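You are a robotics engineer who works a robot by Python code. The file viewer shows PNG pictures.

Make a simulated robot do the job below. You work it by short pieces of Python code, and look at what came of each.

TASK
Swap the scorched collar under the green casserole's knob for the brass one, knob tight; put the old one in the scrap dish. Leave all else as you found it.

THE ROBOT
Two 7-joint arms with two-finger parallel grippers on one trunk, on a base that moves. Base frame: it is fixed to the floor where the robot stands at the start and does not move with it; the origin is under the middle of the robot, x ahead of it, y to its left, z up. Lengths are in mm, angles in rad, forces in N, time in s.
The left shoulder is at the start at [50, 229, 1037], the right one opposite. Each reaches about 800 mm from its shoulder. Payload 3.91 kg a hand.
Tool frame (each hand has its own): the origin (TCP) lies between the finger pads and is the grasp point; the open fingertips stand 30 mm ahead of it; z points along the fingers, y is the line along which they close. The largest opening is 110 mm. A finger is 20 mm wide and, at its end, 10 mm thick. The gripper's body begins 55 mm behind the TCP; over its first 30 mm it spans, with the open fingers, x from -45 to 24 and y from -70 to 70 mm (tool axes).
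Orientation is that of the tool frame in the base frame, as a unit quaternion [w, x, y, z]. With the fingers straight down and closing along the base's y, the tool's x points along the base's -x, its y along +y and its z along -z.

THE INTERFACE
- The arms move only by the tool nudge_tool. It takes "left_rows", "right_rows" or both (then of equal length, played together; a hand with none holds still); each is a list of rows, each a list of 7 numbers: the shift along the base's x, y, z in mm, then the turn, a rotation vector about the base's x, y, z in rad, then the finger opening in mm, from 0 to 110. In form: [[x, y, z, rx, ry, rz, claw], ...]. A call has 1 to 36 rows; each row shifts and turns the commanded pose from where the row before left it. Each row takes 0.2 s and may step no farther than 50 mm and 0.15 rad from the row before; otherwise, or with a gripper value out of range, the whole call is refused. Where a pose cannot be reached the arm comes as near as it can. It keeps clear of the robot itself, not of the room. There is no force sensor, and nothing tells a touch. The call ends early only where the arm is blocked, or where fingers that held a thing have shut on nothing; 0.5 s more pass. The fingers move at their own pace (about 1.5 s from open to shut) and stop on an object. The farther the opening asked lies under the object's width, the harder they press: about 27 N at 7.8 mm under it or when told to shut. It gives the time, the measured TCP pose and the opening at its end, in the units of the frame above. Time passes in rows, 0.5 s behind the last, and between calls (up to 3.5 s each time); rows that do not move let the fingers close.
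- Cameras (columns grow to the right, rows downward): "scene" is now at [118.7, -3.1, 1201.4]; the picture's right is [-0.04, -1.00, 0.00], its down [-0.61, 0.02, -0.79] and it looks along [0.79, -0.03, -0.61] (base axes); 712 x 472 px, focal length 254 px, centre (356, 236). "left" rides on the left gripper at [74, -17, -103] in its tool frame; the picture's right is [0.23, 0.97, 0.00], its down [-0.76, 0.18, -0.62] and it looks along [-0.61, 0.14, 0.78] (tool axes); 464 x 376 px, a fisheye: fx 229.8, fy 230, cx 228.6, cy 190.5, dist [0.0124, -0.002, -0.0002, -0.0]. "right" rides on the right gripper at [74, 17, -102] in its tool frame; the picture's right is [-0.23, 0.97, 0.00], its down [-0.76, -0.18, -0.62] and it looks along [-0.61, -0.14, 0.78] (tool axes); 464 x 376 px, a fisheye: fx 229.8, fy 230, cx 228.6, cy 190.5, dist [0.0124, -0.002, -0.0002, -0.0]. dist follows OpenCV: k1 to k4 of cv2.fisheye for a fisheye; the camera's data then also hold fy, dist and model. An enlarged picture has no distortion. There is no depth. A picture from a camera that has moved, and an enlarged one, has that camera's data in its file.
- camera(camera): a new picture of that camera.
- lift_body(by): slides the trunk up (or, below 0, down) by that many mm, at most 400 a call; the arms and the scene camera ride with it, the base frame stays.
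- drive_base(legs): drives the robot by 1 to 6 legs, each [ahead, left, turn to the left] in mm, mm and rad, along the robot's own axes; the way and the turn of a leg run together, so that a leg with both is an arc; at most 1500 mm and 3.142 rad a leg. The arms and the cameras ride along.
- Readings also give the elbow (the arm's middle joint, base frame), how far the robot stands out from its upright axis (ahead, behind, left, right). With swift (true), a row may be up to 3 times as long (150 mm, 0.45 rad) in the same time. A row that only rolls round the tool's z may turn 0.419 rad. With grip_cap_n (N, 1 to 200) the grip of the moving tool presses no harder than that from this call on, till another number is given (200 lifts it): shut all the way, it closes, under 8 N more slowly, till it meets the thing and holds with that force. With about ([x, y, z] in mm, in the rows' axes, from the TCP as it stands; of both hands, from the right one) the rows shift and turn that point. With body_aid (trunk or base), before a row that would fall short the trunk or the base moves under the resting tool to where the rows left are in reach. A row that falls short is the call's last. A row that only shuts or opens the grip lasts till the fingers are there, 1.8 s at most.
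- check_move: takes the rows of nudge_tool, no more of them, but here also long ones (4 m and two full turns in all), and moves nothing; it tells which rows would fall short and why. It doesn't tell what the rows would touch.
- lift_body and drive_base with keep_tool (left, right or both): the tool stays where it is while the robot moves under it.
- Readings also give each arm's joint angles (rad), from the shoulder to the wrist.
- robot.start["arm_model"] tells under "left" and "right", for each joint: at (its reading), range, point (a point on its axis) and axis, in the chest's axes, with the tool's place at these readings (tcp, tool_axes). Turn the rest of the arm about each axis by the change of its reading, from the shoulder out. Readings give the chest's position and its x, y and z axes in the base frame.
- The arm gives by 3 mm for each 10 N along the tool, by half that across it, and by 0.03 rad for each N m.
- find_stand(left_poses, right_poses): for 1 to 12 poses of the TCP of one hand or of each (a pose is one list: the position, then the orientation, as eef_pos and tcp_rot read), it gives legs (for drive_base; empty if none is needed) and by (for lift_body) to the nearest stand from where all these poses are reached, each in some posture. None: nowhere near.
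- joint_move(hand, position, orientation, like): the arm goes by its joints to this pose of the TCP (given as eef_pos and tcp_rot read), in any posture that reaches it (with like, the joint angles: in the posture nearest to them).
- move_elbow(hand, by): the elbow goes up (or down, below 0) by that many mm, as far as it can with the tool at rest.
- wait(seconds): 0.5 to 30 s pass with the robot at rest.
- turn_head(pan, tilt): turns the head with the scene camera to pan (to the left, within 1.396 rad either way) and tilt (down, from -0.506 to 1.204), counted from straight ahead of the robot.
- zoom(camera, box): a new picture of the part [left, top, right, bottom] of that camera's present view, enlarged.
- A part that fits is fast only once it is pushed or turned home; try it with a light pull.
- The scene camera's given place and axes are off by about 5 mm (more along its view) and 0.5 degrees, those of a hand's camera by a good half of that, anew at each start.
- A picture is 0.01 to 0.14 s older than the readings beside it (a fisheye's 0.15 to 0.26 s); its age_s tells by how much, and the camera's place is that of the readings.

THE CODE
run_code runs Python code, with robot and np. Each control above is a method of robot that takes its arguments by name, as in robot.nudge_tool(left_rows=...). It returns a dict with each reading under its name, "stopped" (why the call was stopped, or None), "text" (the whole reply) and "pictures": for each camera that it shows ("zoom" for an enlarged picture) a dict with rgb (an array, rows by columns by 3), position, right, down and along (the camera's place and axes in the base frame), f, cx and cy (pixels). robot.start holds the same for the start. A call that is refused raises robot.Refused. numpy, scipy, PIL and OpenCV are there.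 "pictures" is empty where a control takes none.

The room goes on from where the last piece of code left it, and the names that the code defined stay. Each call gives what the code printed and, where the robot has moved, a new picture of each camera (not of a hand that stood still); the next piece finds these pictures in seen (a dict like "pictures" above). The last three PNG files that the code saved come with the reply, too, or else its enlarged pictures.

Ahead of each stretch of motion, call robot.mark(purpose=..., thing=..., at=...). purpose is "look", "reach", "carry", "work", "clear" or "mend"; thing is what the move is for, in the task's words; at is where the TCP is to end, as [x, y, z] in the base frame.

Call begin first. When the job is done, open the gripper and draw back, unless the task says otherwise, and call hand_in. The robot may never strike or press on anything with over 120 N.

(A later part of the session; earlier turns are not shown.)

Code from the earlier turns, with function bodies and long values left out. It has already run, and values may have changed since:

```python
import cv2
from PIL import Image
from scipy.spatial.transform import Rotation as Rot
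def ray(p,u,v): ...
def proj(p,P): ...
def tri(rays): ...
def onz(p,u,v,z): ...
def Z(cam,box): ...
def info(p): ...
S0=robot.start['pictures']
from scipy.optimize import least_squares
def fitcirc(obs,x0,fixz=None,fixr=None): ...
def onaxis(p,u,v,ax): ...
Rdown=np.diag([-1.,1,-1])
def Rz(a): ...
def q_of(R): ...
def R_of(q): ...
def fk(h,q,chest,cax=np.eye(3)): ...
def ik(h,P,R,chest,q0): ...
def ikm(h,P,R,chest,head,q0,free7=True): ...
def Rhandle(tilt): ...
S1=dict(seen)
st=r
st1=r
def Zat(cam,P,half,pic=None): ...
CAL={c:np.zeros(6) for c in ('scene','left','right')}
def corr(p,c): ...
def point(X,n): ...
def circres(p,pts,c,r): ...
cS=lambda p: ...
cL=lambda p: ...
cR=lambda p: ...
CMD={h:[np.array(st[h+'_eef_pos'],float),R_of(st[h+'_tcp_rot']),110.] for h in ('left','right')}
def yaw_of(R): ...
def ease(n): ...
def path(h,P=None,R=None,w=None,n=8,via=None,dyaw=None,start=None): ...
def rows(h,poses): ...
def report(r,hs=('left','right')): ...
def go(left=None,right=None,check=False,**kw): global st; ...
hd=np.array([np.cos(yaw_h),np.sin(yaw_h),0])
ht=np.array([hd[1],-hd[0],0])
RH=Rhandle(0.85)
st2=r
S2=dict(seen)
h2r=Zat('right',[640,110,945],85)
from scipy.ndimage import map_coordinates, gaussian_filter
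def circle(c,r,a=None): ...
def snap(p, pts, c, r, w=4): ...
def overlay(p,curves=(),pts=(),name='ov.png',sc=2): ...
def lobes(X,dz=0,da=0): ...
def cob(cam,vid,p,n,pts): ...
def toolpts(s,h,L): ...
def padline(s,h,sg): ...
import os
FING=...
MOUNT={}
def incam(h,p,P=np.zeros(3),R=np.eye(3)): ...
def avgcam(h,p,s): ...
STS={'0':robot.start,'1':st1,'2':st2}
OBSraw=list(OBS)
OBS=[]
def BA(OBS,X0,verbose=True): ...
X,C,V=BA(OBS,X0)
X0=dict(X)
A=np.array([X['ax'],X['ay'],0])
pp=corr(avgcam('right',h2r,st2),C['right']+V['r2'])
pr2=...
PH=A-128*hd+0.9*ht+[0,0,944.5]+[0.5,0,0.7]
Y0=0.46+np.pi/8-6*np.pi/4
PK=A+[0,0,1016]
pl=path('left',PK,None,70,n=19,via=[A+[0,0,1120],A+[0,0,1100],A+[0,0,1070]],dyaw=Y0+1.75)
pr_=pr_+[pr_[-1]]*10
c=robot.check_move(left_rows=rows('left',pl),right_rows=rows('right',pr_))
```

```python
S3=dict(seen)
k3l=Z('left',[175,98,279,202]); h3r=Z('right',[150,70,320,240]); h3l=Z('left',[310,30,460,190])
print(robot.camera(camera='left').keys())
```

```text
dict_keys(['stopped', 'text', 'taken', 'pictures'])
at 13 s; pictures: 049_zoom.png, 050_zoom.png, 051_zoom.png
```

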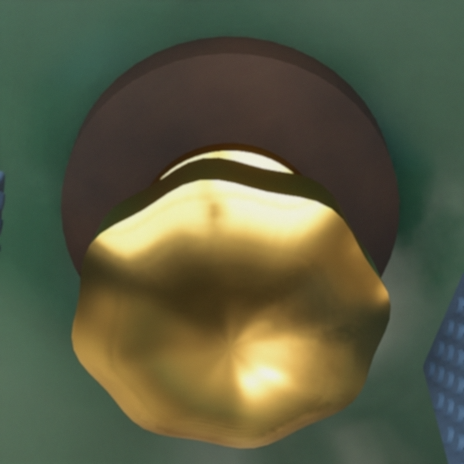

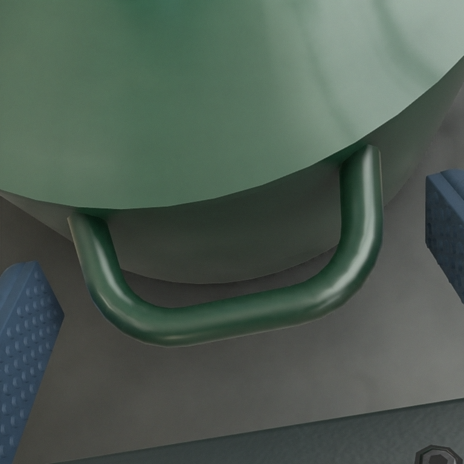

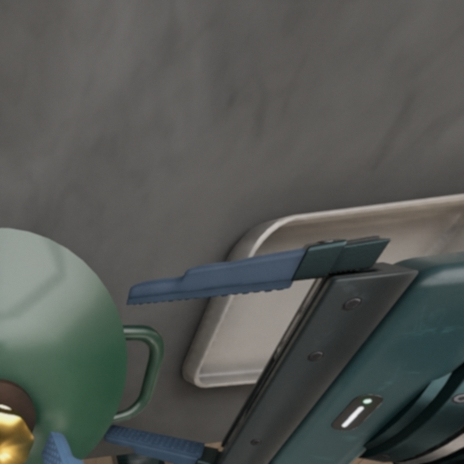

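```python
k3=avgcam('left',k3l,STS['3'])
lob3=[(100,236),(206,181),(328,207),(389,297),(362,391),(256,447),(138,425),(72,338)]
col3=[(75,268),(62,210),(75,145),(150,71),(230,54),(300,68),(355,108),(398,200),(390,255)]
OBS+=[('left','l3',k3,'lobe',lob3),cob('left','l3',k3,'col',col3)]
X,C,V=BA(OBS,X0); CAL.update(C); X0=dict(X); A=np.array([X['ax'],X['ay'],0])
print(V['l3'])
def tcp_from_pic(h,p):
    M=np.array([p['right'],p['down'],p['along']]).T; R=M@MOUNT[h][1].T; return np.array(p['position'])-R@MOUNT[h][0],R
for h in ('left','right'):
    P,R=tcp_from_pic(h,S3[h]); print(h,P.round(1),(P-CMD[h][0]).round(1),Rot.from_matrix(R@CMD[h][1].T).as_rotvec().round(4))
# knob relative to the left TCP (base axes)
RL=R_of(st['left_tcp_rot']); q=cL(incam('left',k3l,np.zeros(3),RL))
def fitc(q,pts,r,x0):
    s=least_squares(lambda x:circres(q,pts,x,r)*1000,x0); return s.x,float(np.sqrt(np.mean(s.fun**2)))
print('col rel',fitc(q,OBS[-1][4][1],X['colr'],[0,0,-41.]))
def fitlob(q,pts,x0):
    def res(x):
        L=circle(x[:3],X['lober'],x[3]+np.arange(8)*np.pi/4); rr=[]
        for u,v in pts:
            o,d=ray(q,u,v); c=np.cross(d,L-o); rr+=list(c[np.argmin(np.linalg.norm(c,axis=1))])
        return rr
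    return least_squares(res,x0).x
print('knob rel',fitlob(q,lob3,[1,0,-10,0.46]).round(3))
pp=cR(avgcam('right',h3r,st)); T=np.array(st['right_eef_pos'])
pr3=[onz(pp,u,v,X['lidz']-12.5) for u,v in [(69,222),(78,255),(90,293),(125,331),(175,346),(305,321),(355,293),(382,240),(382,195),(380,153)]]
print(np.round([(-(p-A)@hd,(p-T)@ht) for p in pr3],1).tolist())
```

```text
l1 pt apex 1.08 | s0 lobe  1.09 | l2 fing  1.08 | l3 lobe  1.11 | 
{'hx': (675.14, 1.04), 'hy': (-266.79, 1.2), 'hz': (860.68, 1.42), 'ax': (666.96, 0.39), 'ay': (192.39, 0.39), 'apexz': (1012.81, 1.08), 'colz': (975.31, 0.81), 'colr': (27.94, 0.09), 'lidz': (948.56, 0.86), 'lidr': (100.73, 0.27), 'lobez': (1006.14, 0.82), 'lober': (22.6, 0.11), 'lobea': (0.46, 0.0), 'fx': (9.55, 0.11), 'fz': (29.63, 0.58), 'fg': (0.79, 0.26)}
scene [ 1.8587  1.3805  7.5334 -0.0011 -0.0019  0.0036]
left [ 0.7318 -0.9771  0.1639  0.0021  0.0033  0.0004]
right [-4.4012 -0.0161  1.8139  0.0016 -0.0019  0.0024]
[-0.22944148  0.24471295  0.08901236  0.00014983  0.00014038  0.00006828]
left [ 665.7  192.9 1018. ] [-1.2  0.4  2. ] [ 0.0044  0.0047 -0.0003]
right [625.9  71.3 942.9] [-0.8  0.1 -2.3] [-0.0012  0.0022  0.0047]
col rel (array([  1.94082209,  -1.02911561, -42.20225564]), 0.49524914053098007)
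knob rel [  2.143  -1.474 -11.996   0.448]
[[92.7, -39.6], [102.3, -38.1], [113.3, -35.9], [124.9, -27.8], [131.0, -15.5], [130.6, 16.9], [126.1, 29.6], [114.5, 38.3], [103.3, 40.5], [92.5, 42.3]]
at 13 s; pictures: none, as the robot has not moved
```

```python
ref_s=Z('scene',[225,190,405,325])
PK=CMD['left'][0]+[1.8,-1.0,-1.0]; PH=CMD['right'][0]+1.2*ht
robot.mark(purpose='reach',thing="the casserole's knob (left hand) and handle (right hand)",at=PK.tolist())
RL0=CMD['left'][1]
r=go([[PK,RL0,60],[PK,RL0,52],[PK,RL0,25],[PK,RL0,25]],[[PH,RH,96],[PH,RH,88],[PH,RH,62],[PH,RH,62]])
a=Z('scene',[225,190,405,325]); k4l=Z('left',[175,98,279,202])
```

```text
left [ 669.   190.8 1016.1] err [ 0.3 -0.7  1.1] rot err [ 0.005  0.007 -0.001] yaw 2.422 w 42.4 q [-0.98  2.42  1.17  1.93  1.99 -1.44 -2.57]
right [625.2  69.4 941.1] err [-2.6 -1.4 -4.1] rot err [-0.008  0.003 -0.004] yaw -1.906 w 74.4 q [ 1.83  0.57 -2.    2.05 -1.44  0.38 -0.07]
t 14.2 stopped None chest [232.3, 114.3, 1106.3]
at 14 s; pictures: scene, right, left, 053_zoom.png, 055_zoom.png, 056_zoom.png
```

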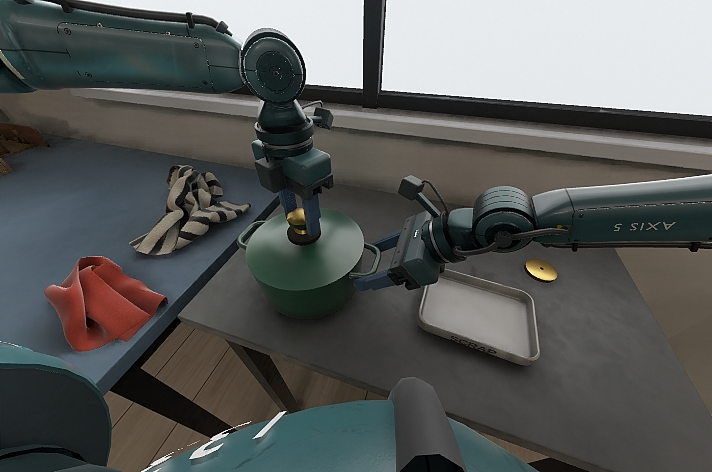

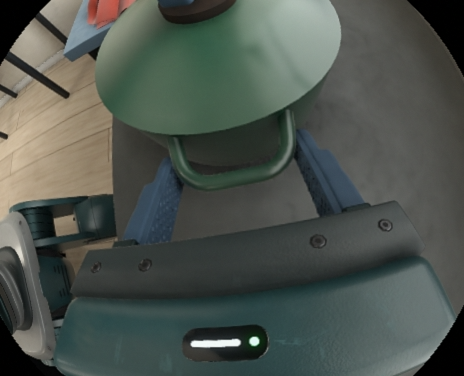

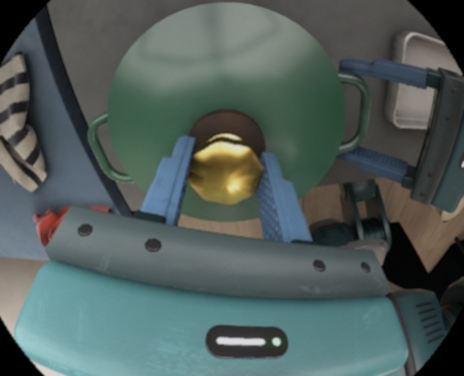

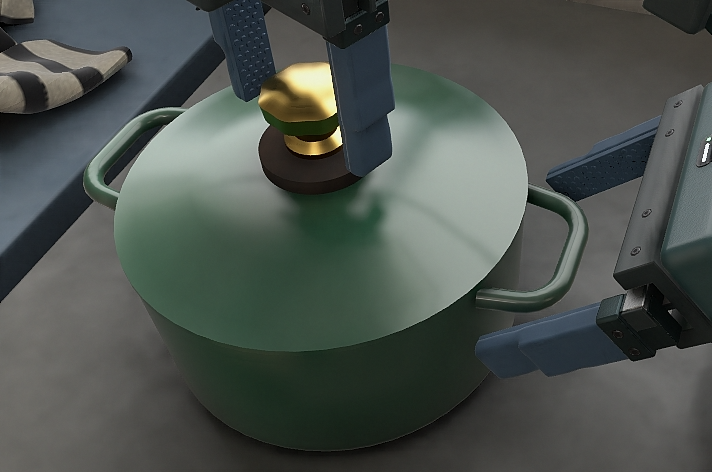

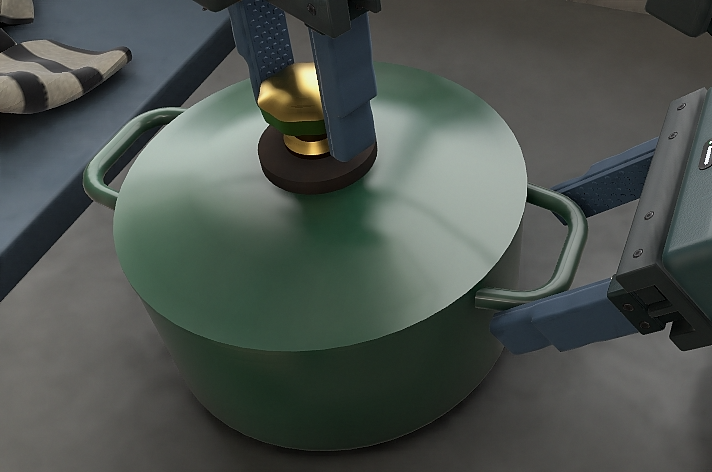

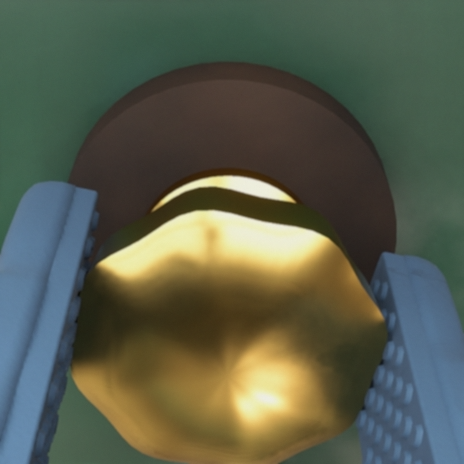

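```python
def autocirc(q,c0,r,angs,w=10,it=3,fixz=None,sign=None):
    c=np.array(c0,float)
    for k in range(it):
        pts=snap(q,[tuple(x) for x in proj(q,circle(c,r,np.array(angs)))],c,r,w=w if k==0 else 3)
        f=(lambda x:x) if fixz is None else (lambda x:np.r_[x[:2],fixz])
        s=least_squares(lambda x:circres(q,pts,f(x),r)*1000,c,loss='soft_l1',f_scale=0.5); c=f(s.x)
    return c,pts,float(np.median(np.abs(s.fun)))
RL=R_of(st['left_tcp_rot']); q=cL(incam('left',k4l,np.zeros(3),RL))
pts=snap(q,[(72,172),(100,128),(150,94),(225,79),(300,94),(350,130),(385,180),(396,230)],[0,0,-41],28)
c,e=fitc(q,pts,X['colr'],[0,0,-41.]); print(c,e,c@RL)
k=fitlob(q,[(96,265),(202,210),(325,235),(386,325),(358,415),(132,450),(70,367)],[0,0,-10,0.46]); print(k,k[:3]@RL)
for h in ('left','right'):
    P,R=tcp_from_pic(h,seen[h]); print(h,P.round(1),(P-CMD[h][0]).round(1),Rot.from_matrix(R@CMD[h][1].T).as_rotvec().round(4))
info(ref_s); info(a); ref_s2=a
col_ref=Z('right',[150,0,250,50]); sk_ref=Z('scene',[263,200,341,252])
```

```text
[ -0.62584749   0.8712734  -39.91048005] 0.4659620626502389 [-0.71790264 -0.28064522 39.91745325]
[-0.29185457  0.50195313 -9.94178043  0.4491763 ] [-0.46883025 -0.19463624  9.94577543]
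left [ 666.6  191.6 1016.2] [-2.1  0.1  1.2] [ 0.0041  0.0069 -0.0021]
right [625.7  69.1 940.9] [-2.1 -1.7 -4.3] [-0.0064  0.0039 -0.0048]
{'position': array([ 346.3,  109.2, 1263.1]), 'right': array([-0.0071, -1.    ,  0.    ]), 'down': array([-0.681 ,  0.0048, -0.7323]), 'along': array([ 0.7322, -0.0052, -0.681 ]), 'f': 887.4, 'cx': 499.3, 'cy': 160.8, 'age_s': 0.025}
{'position': array([ 346. ,  108.8, 1263.1]), 'right': array([-0.0072, -1.    , -0.0003]), 'down': array([-0.6809,  0.0051, -0.7324]), 'along': array([ 0.7324, -0.0051, -0.6809]), 'f': 887.4, 'cx': 499.3, 'cy': 160.8, 'age_s': 0.043}
at 14 s; pictures: 058_zoom.png, 059_zoom.png
```

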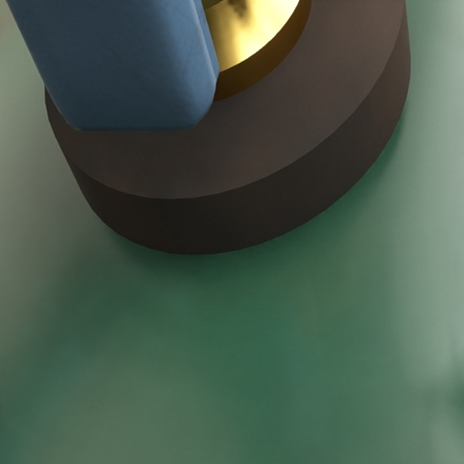

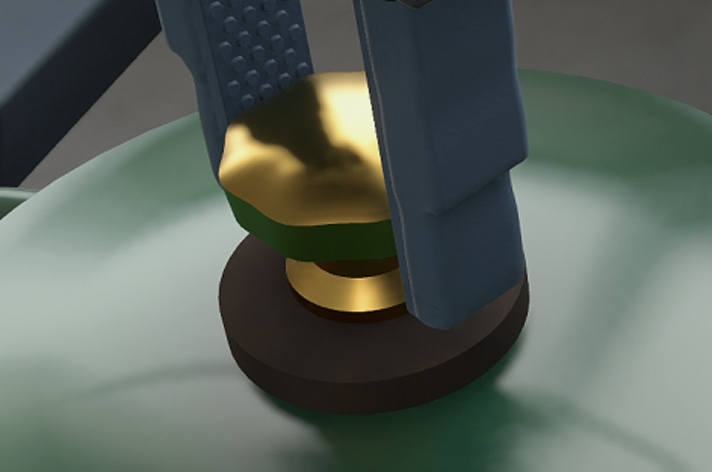

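```python
def twist(h,steps,pitch,w):
    p,R,_=CMD[h]; out=[]
    for s in steps:
        p=p+[0,0,pitch*s/(2*np.pi)]; R=Rz(s)@R; out.append([p,R,w])
    return out
robot.mark(purpose='work',thing="unscrew the casserole's knob",at=(PK+[0,0,0.5]).tolist())
steps=[0.06,0.1,0.14,0.2,0.28,0.32,0.28,np.pi/2-1.38]
r=go(twist('left',steps,2.0,25)); report(r,['right']); TURN=np.pi/2
a=Z('scene',[263,200,341,252]); b=Z('right',[150,0,250,50]); k5l=Z('left',[175,104,279,208])
```

```text
left [ 668.6  192.4 1016.3] err [-0.1  0.9  0.8] rot err [-0.003  0.003  0.001] yaw -2.288 w 42.4 q [-0.83  2.47  0.99  1.93  2.08 -1.32 -1.05]
t 16.2 stopped None chest [232.1, 114.3, 1106.3]
right [625.2  69.  940.8] err [-2.6 -1.8 -4.4] rot err [-0.009  0.004 -0.003] yaw -1.906 w 74.1 q [ 1.83  0.57 -2.    2.04 -1.44  0.39 -0.08]
t 16.2 stopped None chest [232.1, 114.3, 1106.3]
at 16 s; pictures: scene, left, 061_zoom.png, 062_zoom.png, 063_zoom.png
```

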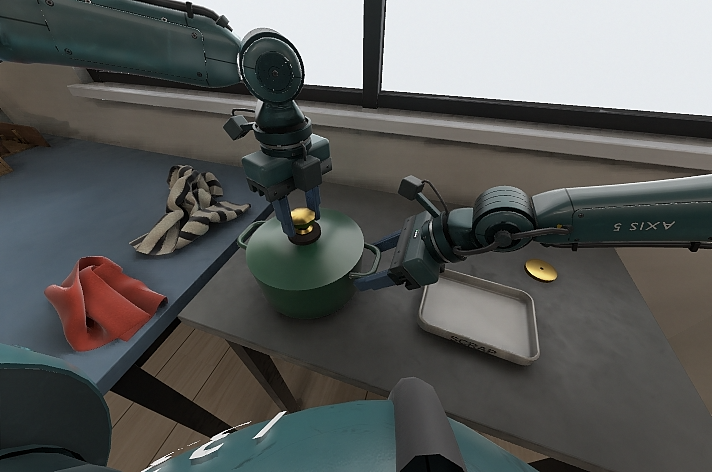

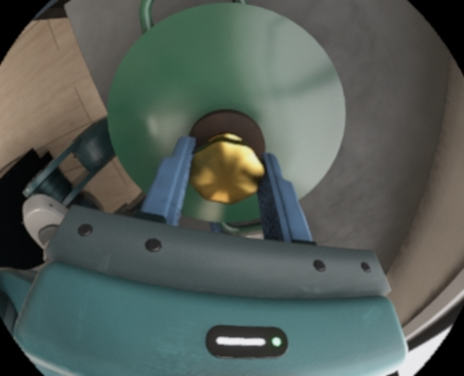

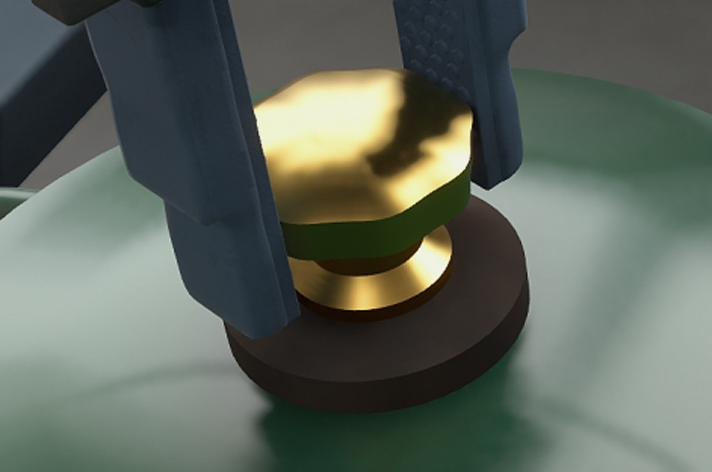

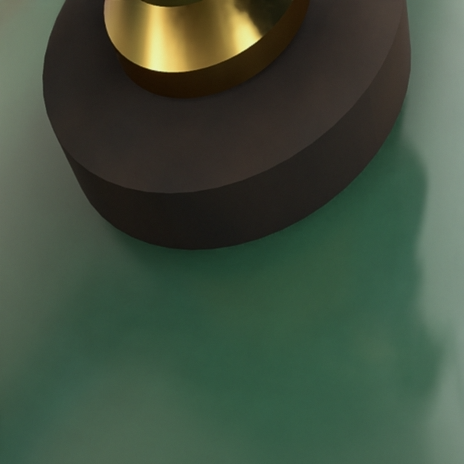

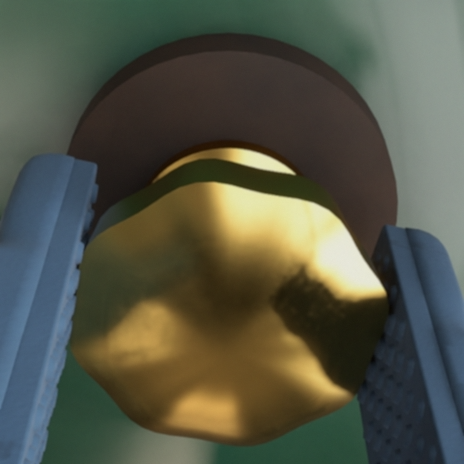

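```python
sk1=a
def prof(total,peak=0.38):
    n=int(np.ceil(abs(total)/peak+1.2)); wts=np.ones(n); wts[0]=wts[-1]=0.5
    if n>4: wts[1]=wts[-2]=0.9
    return list(total*wts/wts.sum())
pl=twist('left',prof(5*np.pi/4),2.0,25)
c=robot.check_move(left_rows=rows('left',pl)); print(c['text'])
if 'every row is in reach' in c['text']:
    robot.mark(purpose='work',thing="unscrew the casserole's knob",at=pl[-1][0].tolist())
    r=go(pl); report(r,['right']); TURN+=5*np.pi/4
    sk2=Z('scene',[263,200,341,252]); b=Z('right',[150,0,250,50]); k6l=Z('left',[175,104,279,208])
```

```text
every row is in reach
left [ 668.4  190.3 1017. ] err [-0.3 -1.2  0.2] rot err [0.003 0.003 0.005] yaw 1.643 w 42.4 q [-0.77  2.52  0.9   1.93  2.14 -1.27  2.84]
t 19.0 stopped None chest [232.8, 115.9, 1107.0]
right [625.7  68.7 940.4] err [-2.1 -2.1 -4.8] rot err [-0.009  0.004 -0.003] yaw -1.906 w 73.7 q [ 1.83  0.57 -1.99  2.05 -1.43  0.39 -0.08]
t 19.0 stopped None chest [232.8, 115.9, 1107.0]
at 19 s; pictures: scene, left, 067_zoom.png, 068_zoom.png, 069_zoom.png
```

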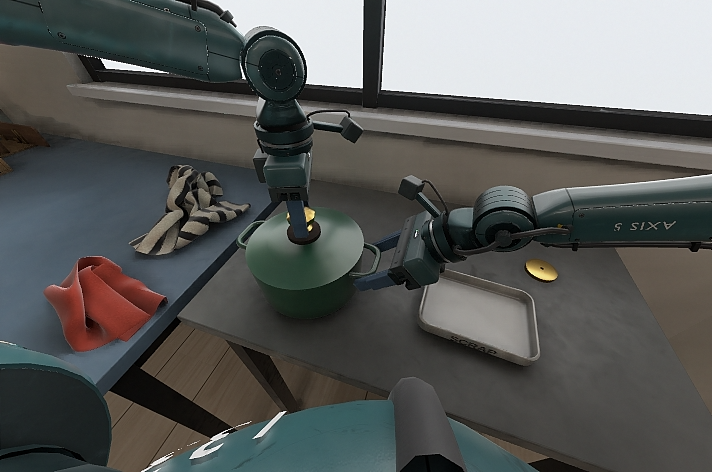

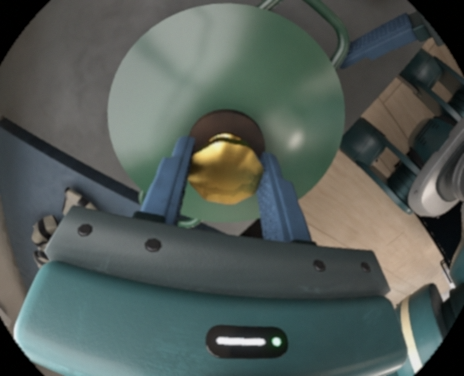

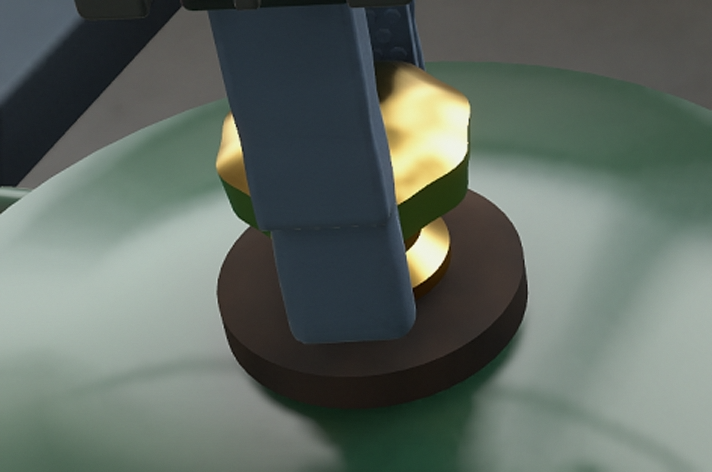

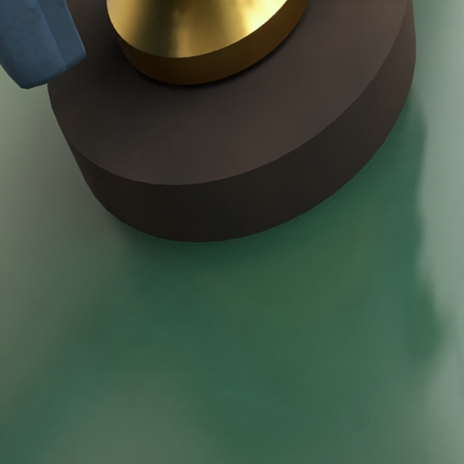

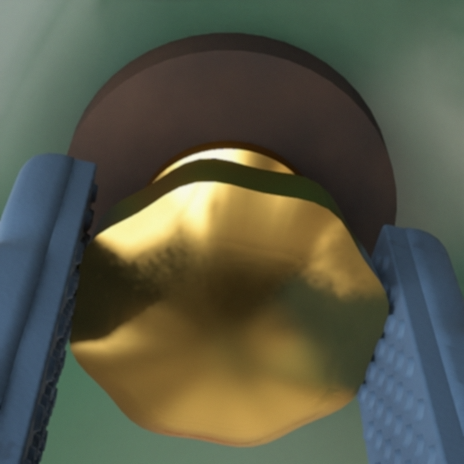

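```python
a=Z('scene',[225,190,405,325])
d=np.abs(a['rgb'].astype(int)-ref_s2['rgb'].astype(int)).sum(2)
Image.fromarray(np.vstack([a['rgb'],np.repeat(np.clip(d*3,0,255)[...,None],3,2).astype(np.uint8)])).save('a.png')
b=Z('right',[150,90,250,170]); Image.fromarray(b['rgb']).resize((928,928),Image.BICUBIC).save('b.png')
c=Z('scene',[290,255,370,305]); Image.fromarray(c['rgb']).save('c.png')
info(a)
```

```text
{'position': array([ 346.7,  108.5, 1262.7]), 'right': array([-0.0071, -1.    , -0.0007]), 'down': array([-0.6814,  0.0054, -0.7319]), 'along': array([ 0.7319, -0.0047, -0.6814]), 'f': 887.4, 'cx': 499.3, 'cy': 160.8, 'age_s': 0.029}
at 19 s; pictures: a.png, b.png, c.png
```

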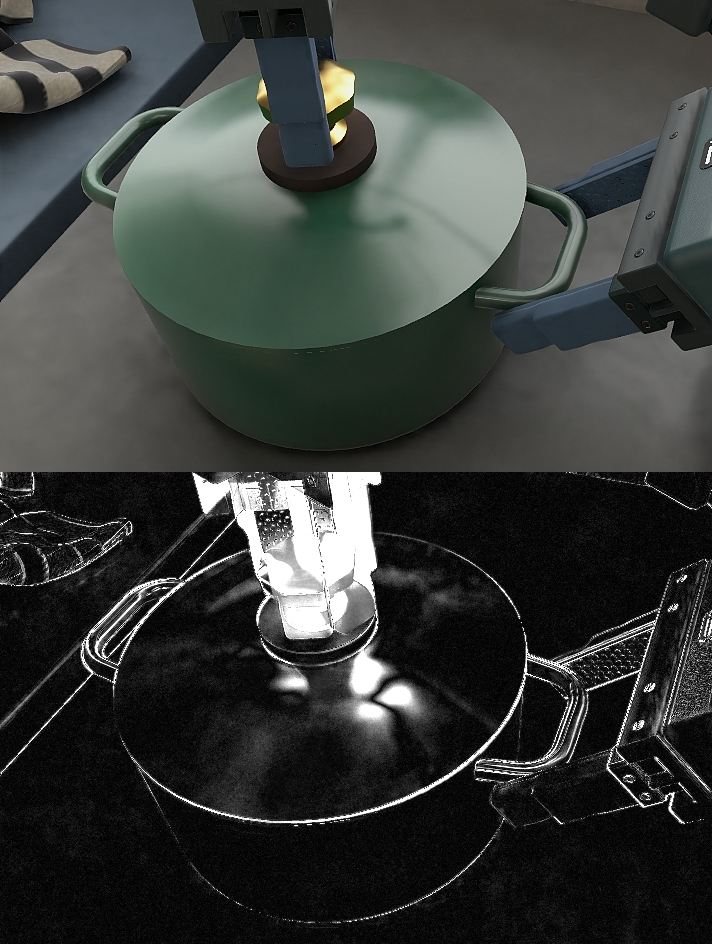

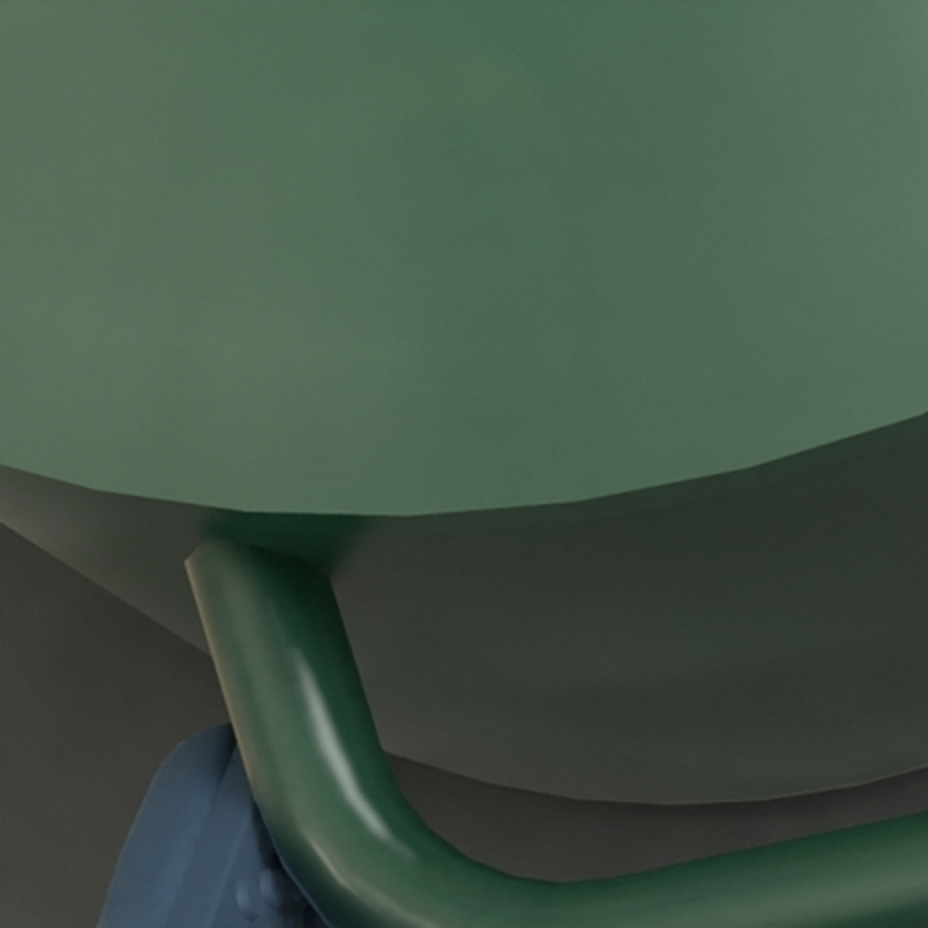

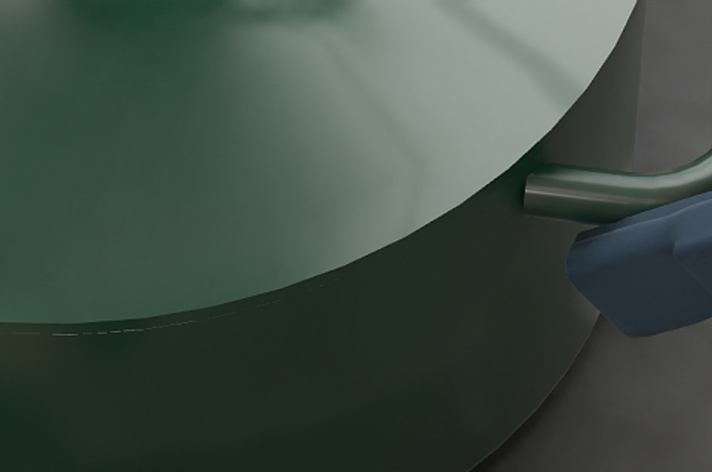

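```python
def topview(q,c,half=35,n=420):
    g=np.linspace(-half,half,n); xx,yy=np.meshgrid(g,g)
    uv=proj(q,np.c_[c[0]-yy.ravel(),c[1]-xx.ravel(),np.full(n*n,c[2])]).astype(np.float32)
    return cv2.remap(np.ascontiguousarray(q['rgb']),uv[:,0].reshape(n,n),uv[:,1].reshape(n,n),cv2.INTER_LINEAR)
ims=[];ims2=[]
for p in (k4l,k5l,k6l):
    q=cL(incam('left',p,np.zeros(3),Rdown))
    t=topview(q,[0,0,-40]).astype(float); ims.append(np.clip((t-30)*4,0,255))
    g=gaussian_filter(t,(3,3,0)); rr=g[...,0]/(g[...,2]+1); m=np.median(rr[330:360,150:270]); ims2.append(np.repeat(np.clip(128+(rr-m)*900,0,255)[...,None],3,2))
    print(autocirc(q,[0.5,0,-40],X['colr'],np.pi+np.linspace(-1.1,1.1,25),w=5)[::2])
Image.fromarray(np.vstack([np.hstack(ims),np.hstack(ims2)]).astype(np.uint8)).save('a.png')
```

```text
(array([  0.68106627,  -0.24264055, -39.5670753 ]), 0.13753575776371932)
(array([  0.91361243,  -0.19231216, -40.20584618]), 0.05931939969693594)
(array([  1.00484386,  -0.1826934 , -40.76204759]), 0.16876676182372105)
at 19 s; pictures: a.png
```

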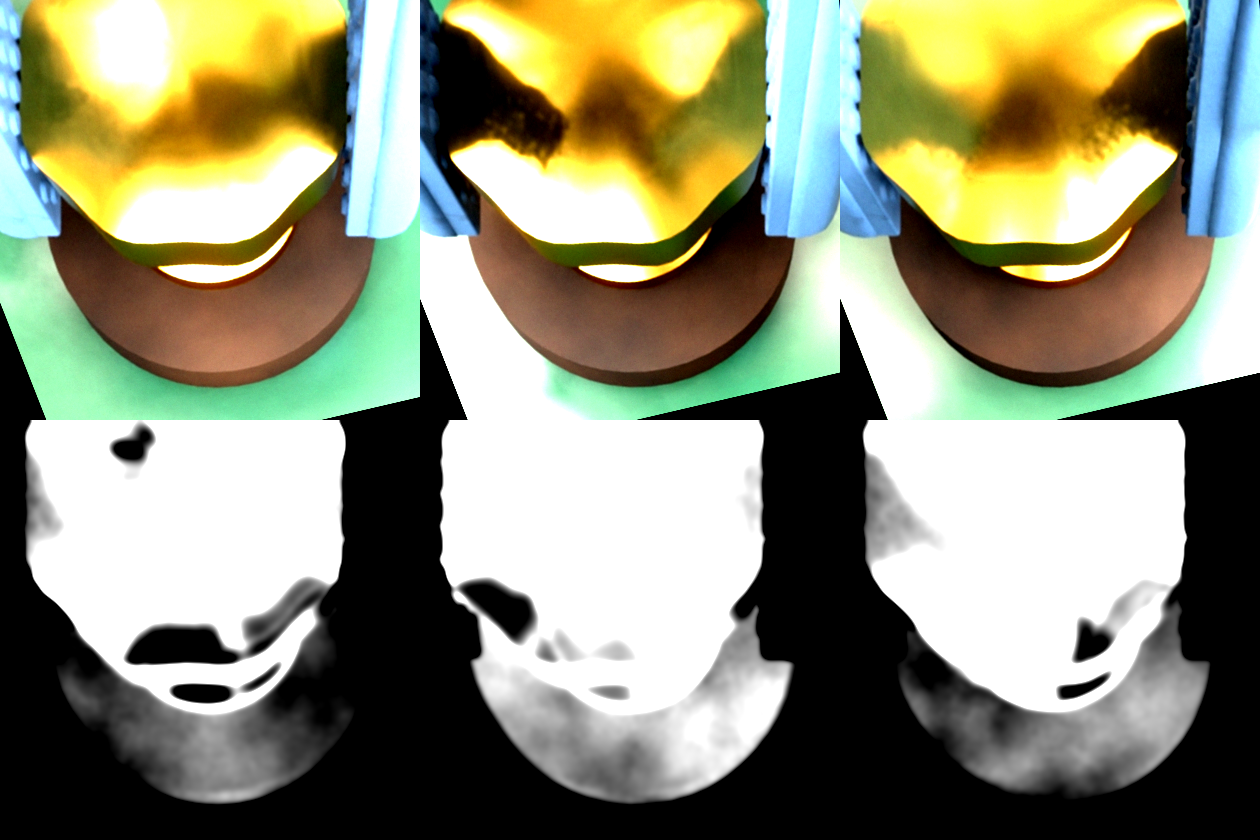

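```python
print(sorted(os.listdir('.'))[-30:])
i0=col_ref['rgb']; i1=np.array(Image.open('062_zoom.png').convert('RGB')); i2=np.array(Image.open('068_zoom.png').convert('RGB'))
def enh(i):
    g=gaussian_filter(i.astype(float),(1.5,1.5,0)); m=np.median(g[120:170,120:250].reshape(-1,3),0); return np.clip(128+(g/m-1)*450,0,255)
def chroma(i):
    g=gaussian_filter(i.astype(float),(3,3,0)); rr=g[...,0]/(g[...,2]+1); return np.repeat(np.clip(128+(rr-np.median(rr[120:170,120:250]))*900,0,255)[...,None],3,2)
Image.fromarray(np.vstack([np.hstack([f(i)[:280] for i in (i0,i1,i2)]) for f in (enh,chroma)]).astype(np.uint8)).save('a.png')
def vedge(im,u,v,w=8,hw=6):
    g=gaussian_filter(np.sqrt(im.astype(float)),(1,1,0))[v-w:v+w+1,u-hw:u+hw+1].mean(1); d=np.linalg.norm(np.gradient(g,axis=0),axis=1); j=np.argmax(d[1:-1])+1
    return round(v-w+j+0.5*(d[j-1]-d[j+1])/(d[j-1]-2*d[j]+d[j+1]),2)
for n,(u,v) in dict(cloth=(40,113),potbottom=(330,450),lidnear=(290,350),lidfar=(420,68),collarbot=(315,192),handleR=(520,290),handleL=(170,107)).items():
    print(n,[vedge(p['rgb'],u,v,6,3) for p in (ref_s,ref_s2,a)])
for n,(u,v) in dict(collarbot=(355,410),collartop=(355,379),lidfar=(560,72),handle=(8,187),knobl=(238,198)).items():
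    print(n,[vedge(p['rgb'],u,v,10,3) for p in (sk_ref,sk1,sk2)])
```

```text
['.link', '.mark', '.new', '.shown', 'a.png', 'b.png', 'c.png', 'now.json', 'pics', 'printed.txt']
Traceback (most recent call last):
  File "code32", line 3, in <module>
    i0=col_ref['rgb']; i1=np.array(Image.open('062_zoom.png').convert('RGB')); i2=np.array(Image.open('068_zoom.png').convert('RGB'))
                                   ~~~~~~~~~~^^^^^^^^^^^^^^^^
FileNotFoundError: [Errno 2] No such file or directory: '062_zoom.png'
at 19 s; pictures: none, as the robot has not moved
```

```python
i0=col_ref['rgb']; i1=np.array(Image.open('pics/062_zoom.png').convert('RGB')); i2=np.array(Image.open('pics/068_zoom.png').convert('RGB'))
def enh(i):
    g=gaussian_filter(i.astype(float),(1.5,1.5,0)); m=np.median(g[120:170,120:250].reshape(-1,3),0); return np.clip(128+(g/m-1)*450,0,255)
def chroma(i):
    g=gaussian_filter(i.astype(float),(3,3,0)); rr=g[...,0]/(g[...,2]+1); return np.repeat(np.clip(128+(rr-np.median(rr[120:170,120:250]))*900,0,255)[...,None],3,2)
Image.fromarray(np.vstack([np.hstack([f(i)[:280] for i in (i0,i1,i2)]) for f in (enh,chroma)]).astype(np.uint8)).save('a.png')
def vedge(im,u,v,w=8,hw=6):
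    g=gaussian_filter(np.sqrt(im.astype(float)),(1,1,0))[v-w:v+w+1,u-hw:u+hw+1].mean(1); d=np.linalg.norm(np.gradient(g,axis=0),axis=1); j=np.argmax(d[1:-1])+1
    return round(float(v-w+j+0.5*(d[j-1]-d[j+1])/(d[j-1]-2*d[j]+d[j+1])),2)
for n,(u,v) in dict(cloth=(40,113),potbottom=(330,450),lidnear=(290,350),lidfar=(420,68),collarbot=(315,192),handleR=(520,290),handleL=(170,107)).items():
    print(n,[vedge(p['rgb'],u,v,6,3) for p in (ref_s,ref_s2,a)])
for n,(u,v) in dict(collarbot=(355,410),collartop=(355,379),lidfar=(560,72),handle=(8,187),knobl=(238,198)).items():
    print(n,[vedge(p['rgb'],u,v,10,3) for p in (sk_ref,sk1,sk2)])
```

```text
cloth [111.58, 111.49, 111.02]
potbottom [450.83, 450.57, 450.46]
lidnear [351.13, 350.86, 348.38]
lidfar [68.8, 68.78, 67.33]
collarbot [194.29, 194.11, 191.85]
handleR [292.19, 291.81, 296.13]
handleL [106.84, 106.81, 106.37]
collarbot [414.11, 413.76, 408.33]
collartop [382.06, 381.39, 376.24]
lidfar [72.46, 72.29, 68.06]
handle [186.84, 186.85, 186.02]
knobl [197.04, 205.93, 188.61]
at 19 s; pictures: a.png
```

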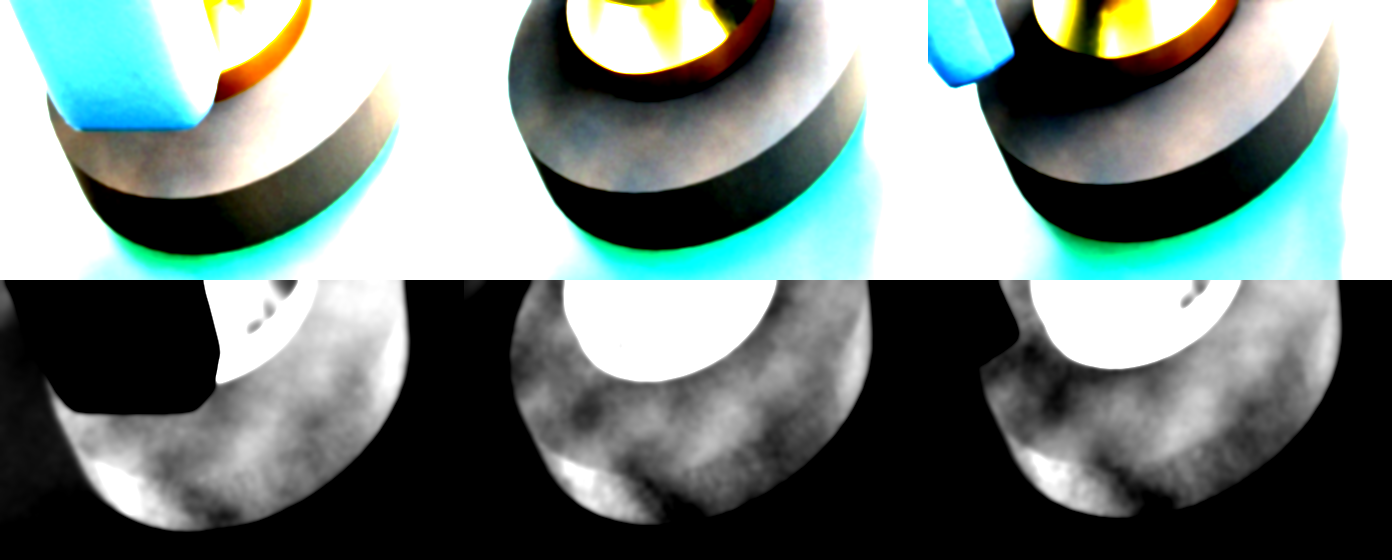

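```python
def tw(start,steps,pitch,w):
    p,R,_=start; out=[]
    for s in steps:
        p=p+[0,0,pitch*s/(2*np.pi)]; R=Rz(s)@R; out.append([p,R,w])
    return out
def unscrew_stroke(down,pull,ang=7*np.pi/4,back=7*np.pi/4):
    p,R,w=CMD['left']; p=p-[0,0,down]
    L=[[p,R,25],[p,R,58]]
    L+=tw(L[-1],prof(-back,0.40),0,58)
    L+=[[L[-1][0],L[-1][1],25]]
    L+=tw(L[-1],prof(ang,0.40),1.0,25)
    L+=[[L[-1][0]+[0,0,pull],L[-1][1],25]]
    return L
pl=unscrew_stroke(0.9,1.5); print(len(pl),max(np.abs(prof(7*np.pi/4,0.4))))
robot.mark(purpose='work',thing="unscrew the casserole's knob",at=pl[-1][0].tolist())
r=go(pl); report(r,['right']); TURN+=7*np.pi/4
sk3=Z('scene',[263,200,341,252]); b3=Z('right',[150,0,250,50]); k7l=Z('left',[175,104,279,208])
for n,(u,v) in dict(collarbot=(355,410),collartop=(355,379),lidfar=(560,72),handle=(8,187)).items():
    print(n,[vedge(p['rgb'],u,v,12,3) for p in (sk_ref,sk1,sk2,sk3)])
```

```text
34 0.39839037273783606
left [ 667.8  191.  1017.1] err [-0.9 -0.5 -1.1] rot err [0.003 0.006 0.002] yaw 1.64 w 42.4 q [-0.77  2.51  0.9   1.93  2.14 -1.27  2.84]
t 27.1 stopped None chest [232.5, 115.1, 1107.8]
right [626.1  67.6 941.2] err [-1.7 -3.2 -4. ] rot err [-0.013  0.007 -0.002] yaw -1.906 w 72.6 q [ 1.83  0.57 -2.    2.05 -1.44  0.39 -0.08]
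t 27.1 stopped None chest [232.5, 115.1, 1107.8]
collarbot [414.11, 413.76, 408.33, 415.04]
collartop [382.06, 381.39, 376.24, 382.77]
lidfar [72.46, 72.29, 68.06, 73.02]
handle [186.84, 186.85, 186.02, 190.33]
at 27 s; pictures: scene, 075_zoom.png, 076_zoom.png, 077_zoom.png
```

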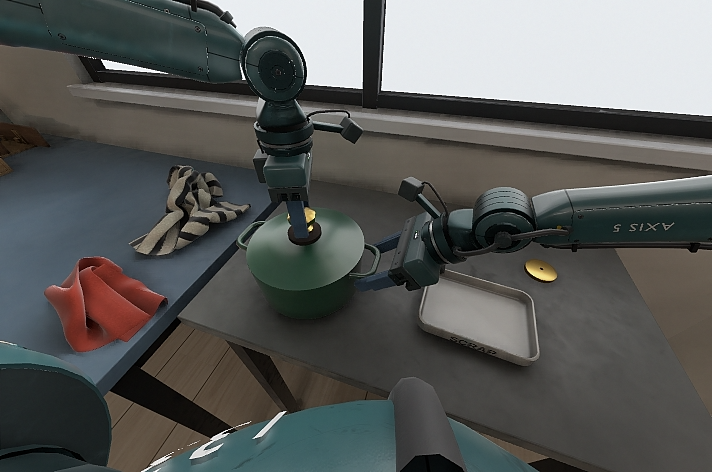

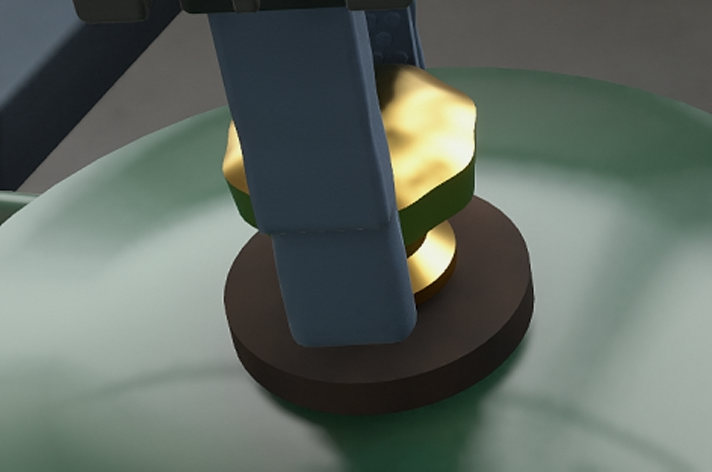

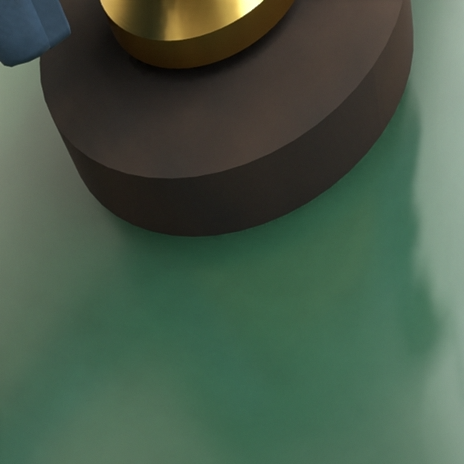

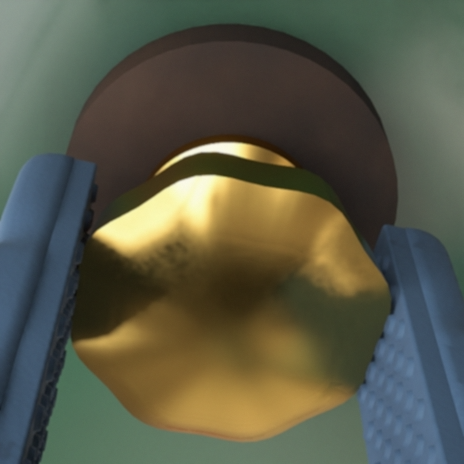

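```python
def withimg(p,img): q=dict(p); q['rgb']=img; return q
Tr=np.array(st['right_eef_pos']); 
def gapR(p,foot,colp):
    q=cR(avgcam('right',p,st))
    cp=snap(q,colp,[667,192,975],28,3); c,e=fitc(q,cp,X['colr'],[667,192,975.])
    fp=snap(q,foot,[667,192,979],14.5,3)
    return q,c,e,fp
D=[(withimg(b3,i1),[(105,15),(115,45),(140,66),(175,72),(215,61),(255,38),(282,10)],[(50,30),(44,85),(70,155),(120,187),(180,192),(260,168),(340,112),(395,40)]),
(withimg(b3,i2),[(108,5),(120,33),(145,52),(175,57),(215,48),(255,25)],[(52,105),(75,150),(120,178),(180,185),(260,162),(340,110),(398,35)]),
(b3,[(101,3),(115,24),(140,38),(170,40),(210,31),(245,11)],[(41,80),(65,138),(115,172),(175,177),(255,154),(335,101),(398,20)])]
for p,f,cp in D:
    q,c,e,fp=gapR(p,f,cp)
    s=least_squares(lambda x:circres(q,fp,c+[0,0,x[0]],x[1])*1000,[4,14.5]); 
    s2=least_squares(lambda x:circres(q,fp,c+[0,0,x[0]],15)*1000,[4]); print(c.round(2),round(e,2),s.x.round(2),np.std(s.fun).round(2),s2.x.round(2))
for p in (sk_ref,sk1,sk2,sk3):
    q=cS(p); print(autocirc(q,[667,192,967.3],X['colr'],np.pi+0.26+np.linspace(-1.0,1.0,25),w=10,fixz=967.3)[0].round(2), end=' ')
    q=cS(withimg(sk_ref,p['rgb'])); print(autocirc(q,[667,192,967.3],X['colr'],np.pi+0.26+np.linspace(-1.0,1.0,25),w=10,fixz=967.3)[0].round(2))
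a=Z('scene',[225,190,405,325])
d=np.abs(a['rgb'].astype(int)-ref_s2['rgb'].astype(int)).sum(2)
Image.fromarray(np.vstack([a['rgb'],np.repeat(np.clip(d*3,0,255)[...,None],3,2).astype(np.uint8)])).save('a.png')
Image.fromarray(np.vstack([np.hstack([f(i)[:280] for i in (i1,i2,b3['rgb'])]) for f in (enh,chroma)]).astype(np.uint8)).save('b.png')
Image.fromarray(Z('right',[140,70,330,240])['rgb']).save('c.png')
```

```text
[667.34 191.34 974.2 ] 0.94 [ 5.12 14.87] 0.17 [5.2]
[668.27 190.97 974.99] 1.24 [ 5.68 14.8 ] 0.1 [5.81]
[667.83 190.7  976.32] 1.17 [ 6.46 14.81] 0.17 [6.6]
[667.76 192.64 967.3 ] [667.76 192.64 967.3 ]
[667.89 192.7  967.3 ] [667.92 192.6  967.3 ]
[669.05 192.86 967.3 ] [669.14 193.15 967.3 ]
[668.82 191.61 967.3 ] [667.55 191.71 967.3 ]
at 27 s; pictures: a.png, b.png, c.png
```

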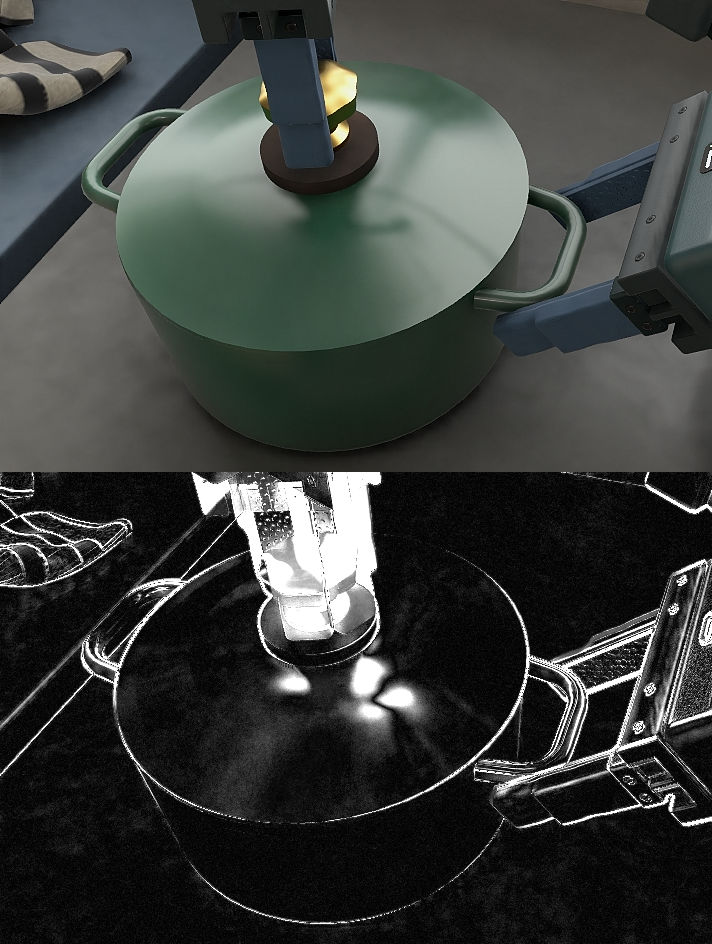

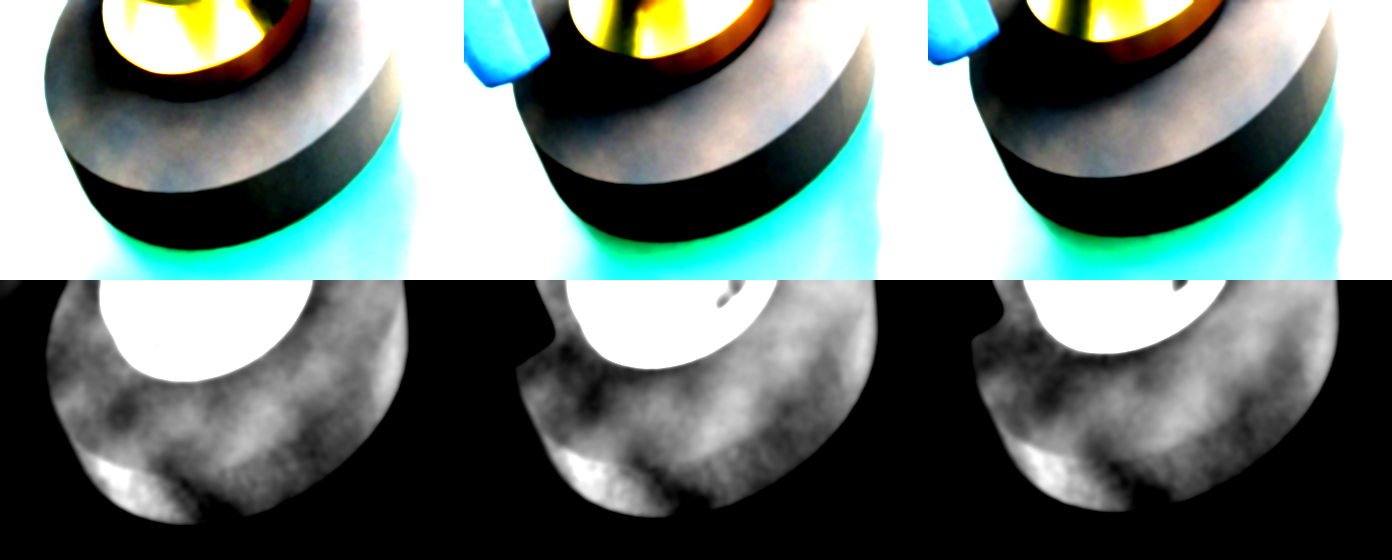

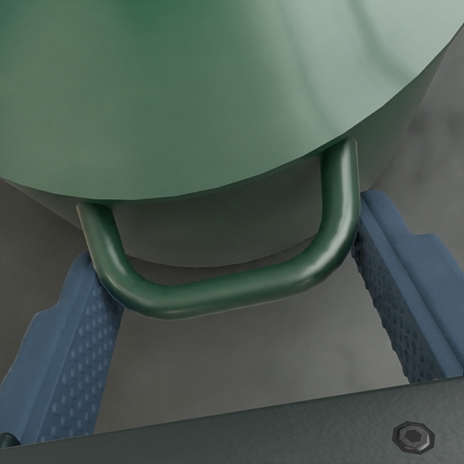

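```python
pl=unscrew_stroke(1.5,2.5)
for x in pl: x[0]=x[0]+[-0.7,0.7,0]
robot.mark(purpose='work',thing="unscrew the casserole's knob",at=pl[-1][0].tolist())
r=go(pl,[[CMD['right'][0],CMD['right'][1],71]]*len(pl)); TURN+=7*np.pi/4
sk4=Z('scene',[263,200,341,252]); b4=Z('right',[150,0,250,50]); k8l=Z('left',[175,104,279,208])
```

```text
left [ 667.4  192.2 1017.7] err [-0.6 -0.  -2.4] rot err [0.004 0.002 0.002] yaw 1.64 w 42.4 q [-0.76  2.51  0.9   1.93  2.14 -1.28  2.84]
right [626.4  68.1 941.3] err [-1.4 -2.7 -3.9] rot err [-0.014  0.004 -0.004] yaw -1.904 w 73.0 q [ 1.84  0.57 -2.    2.05 -1.44  0.39 -0.07]
t 35.4 stopped None chest [232.1, 115.4, 1108.2]
at 35 s; pictures: scene, 082_zoom.png, 083_zoom.png, 084_zoom.png
```

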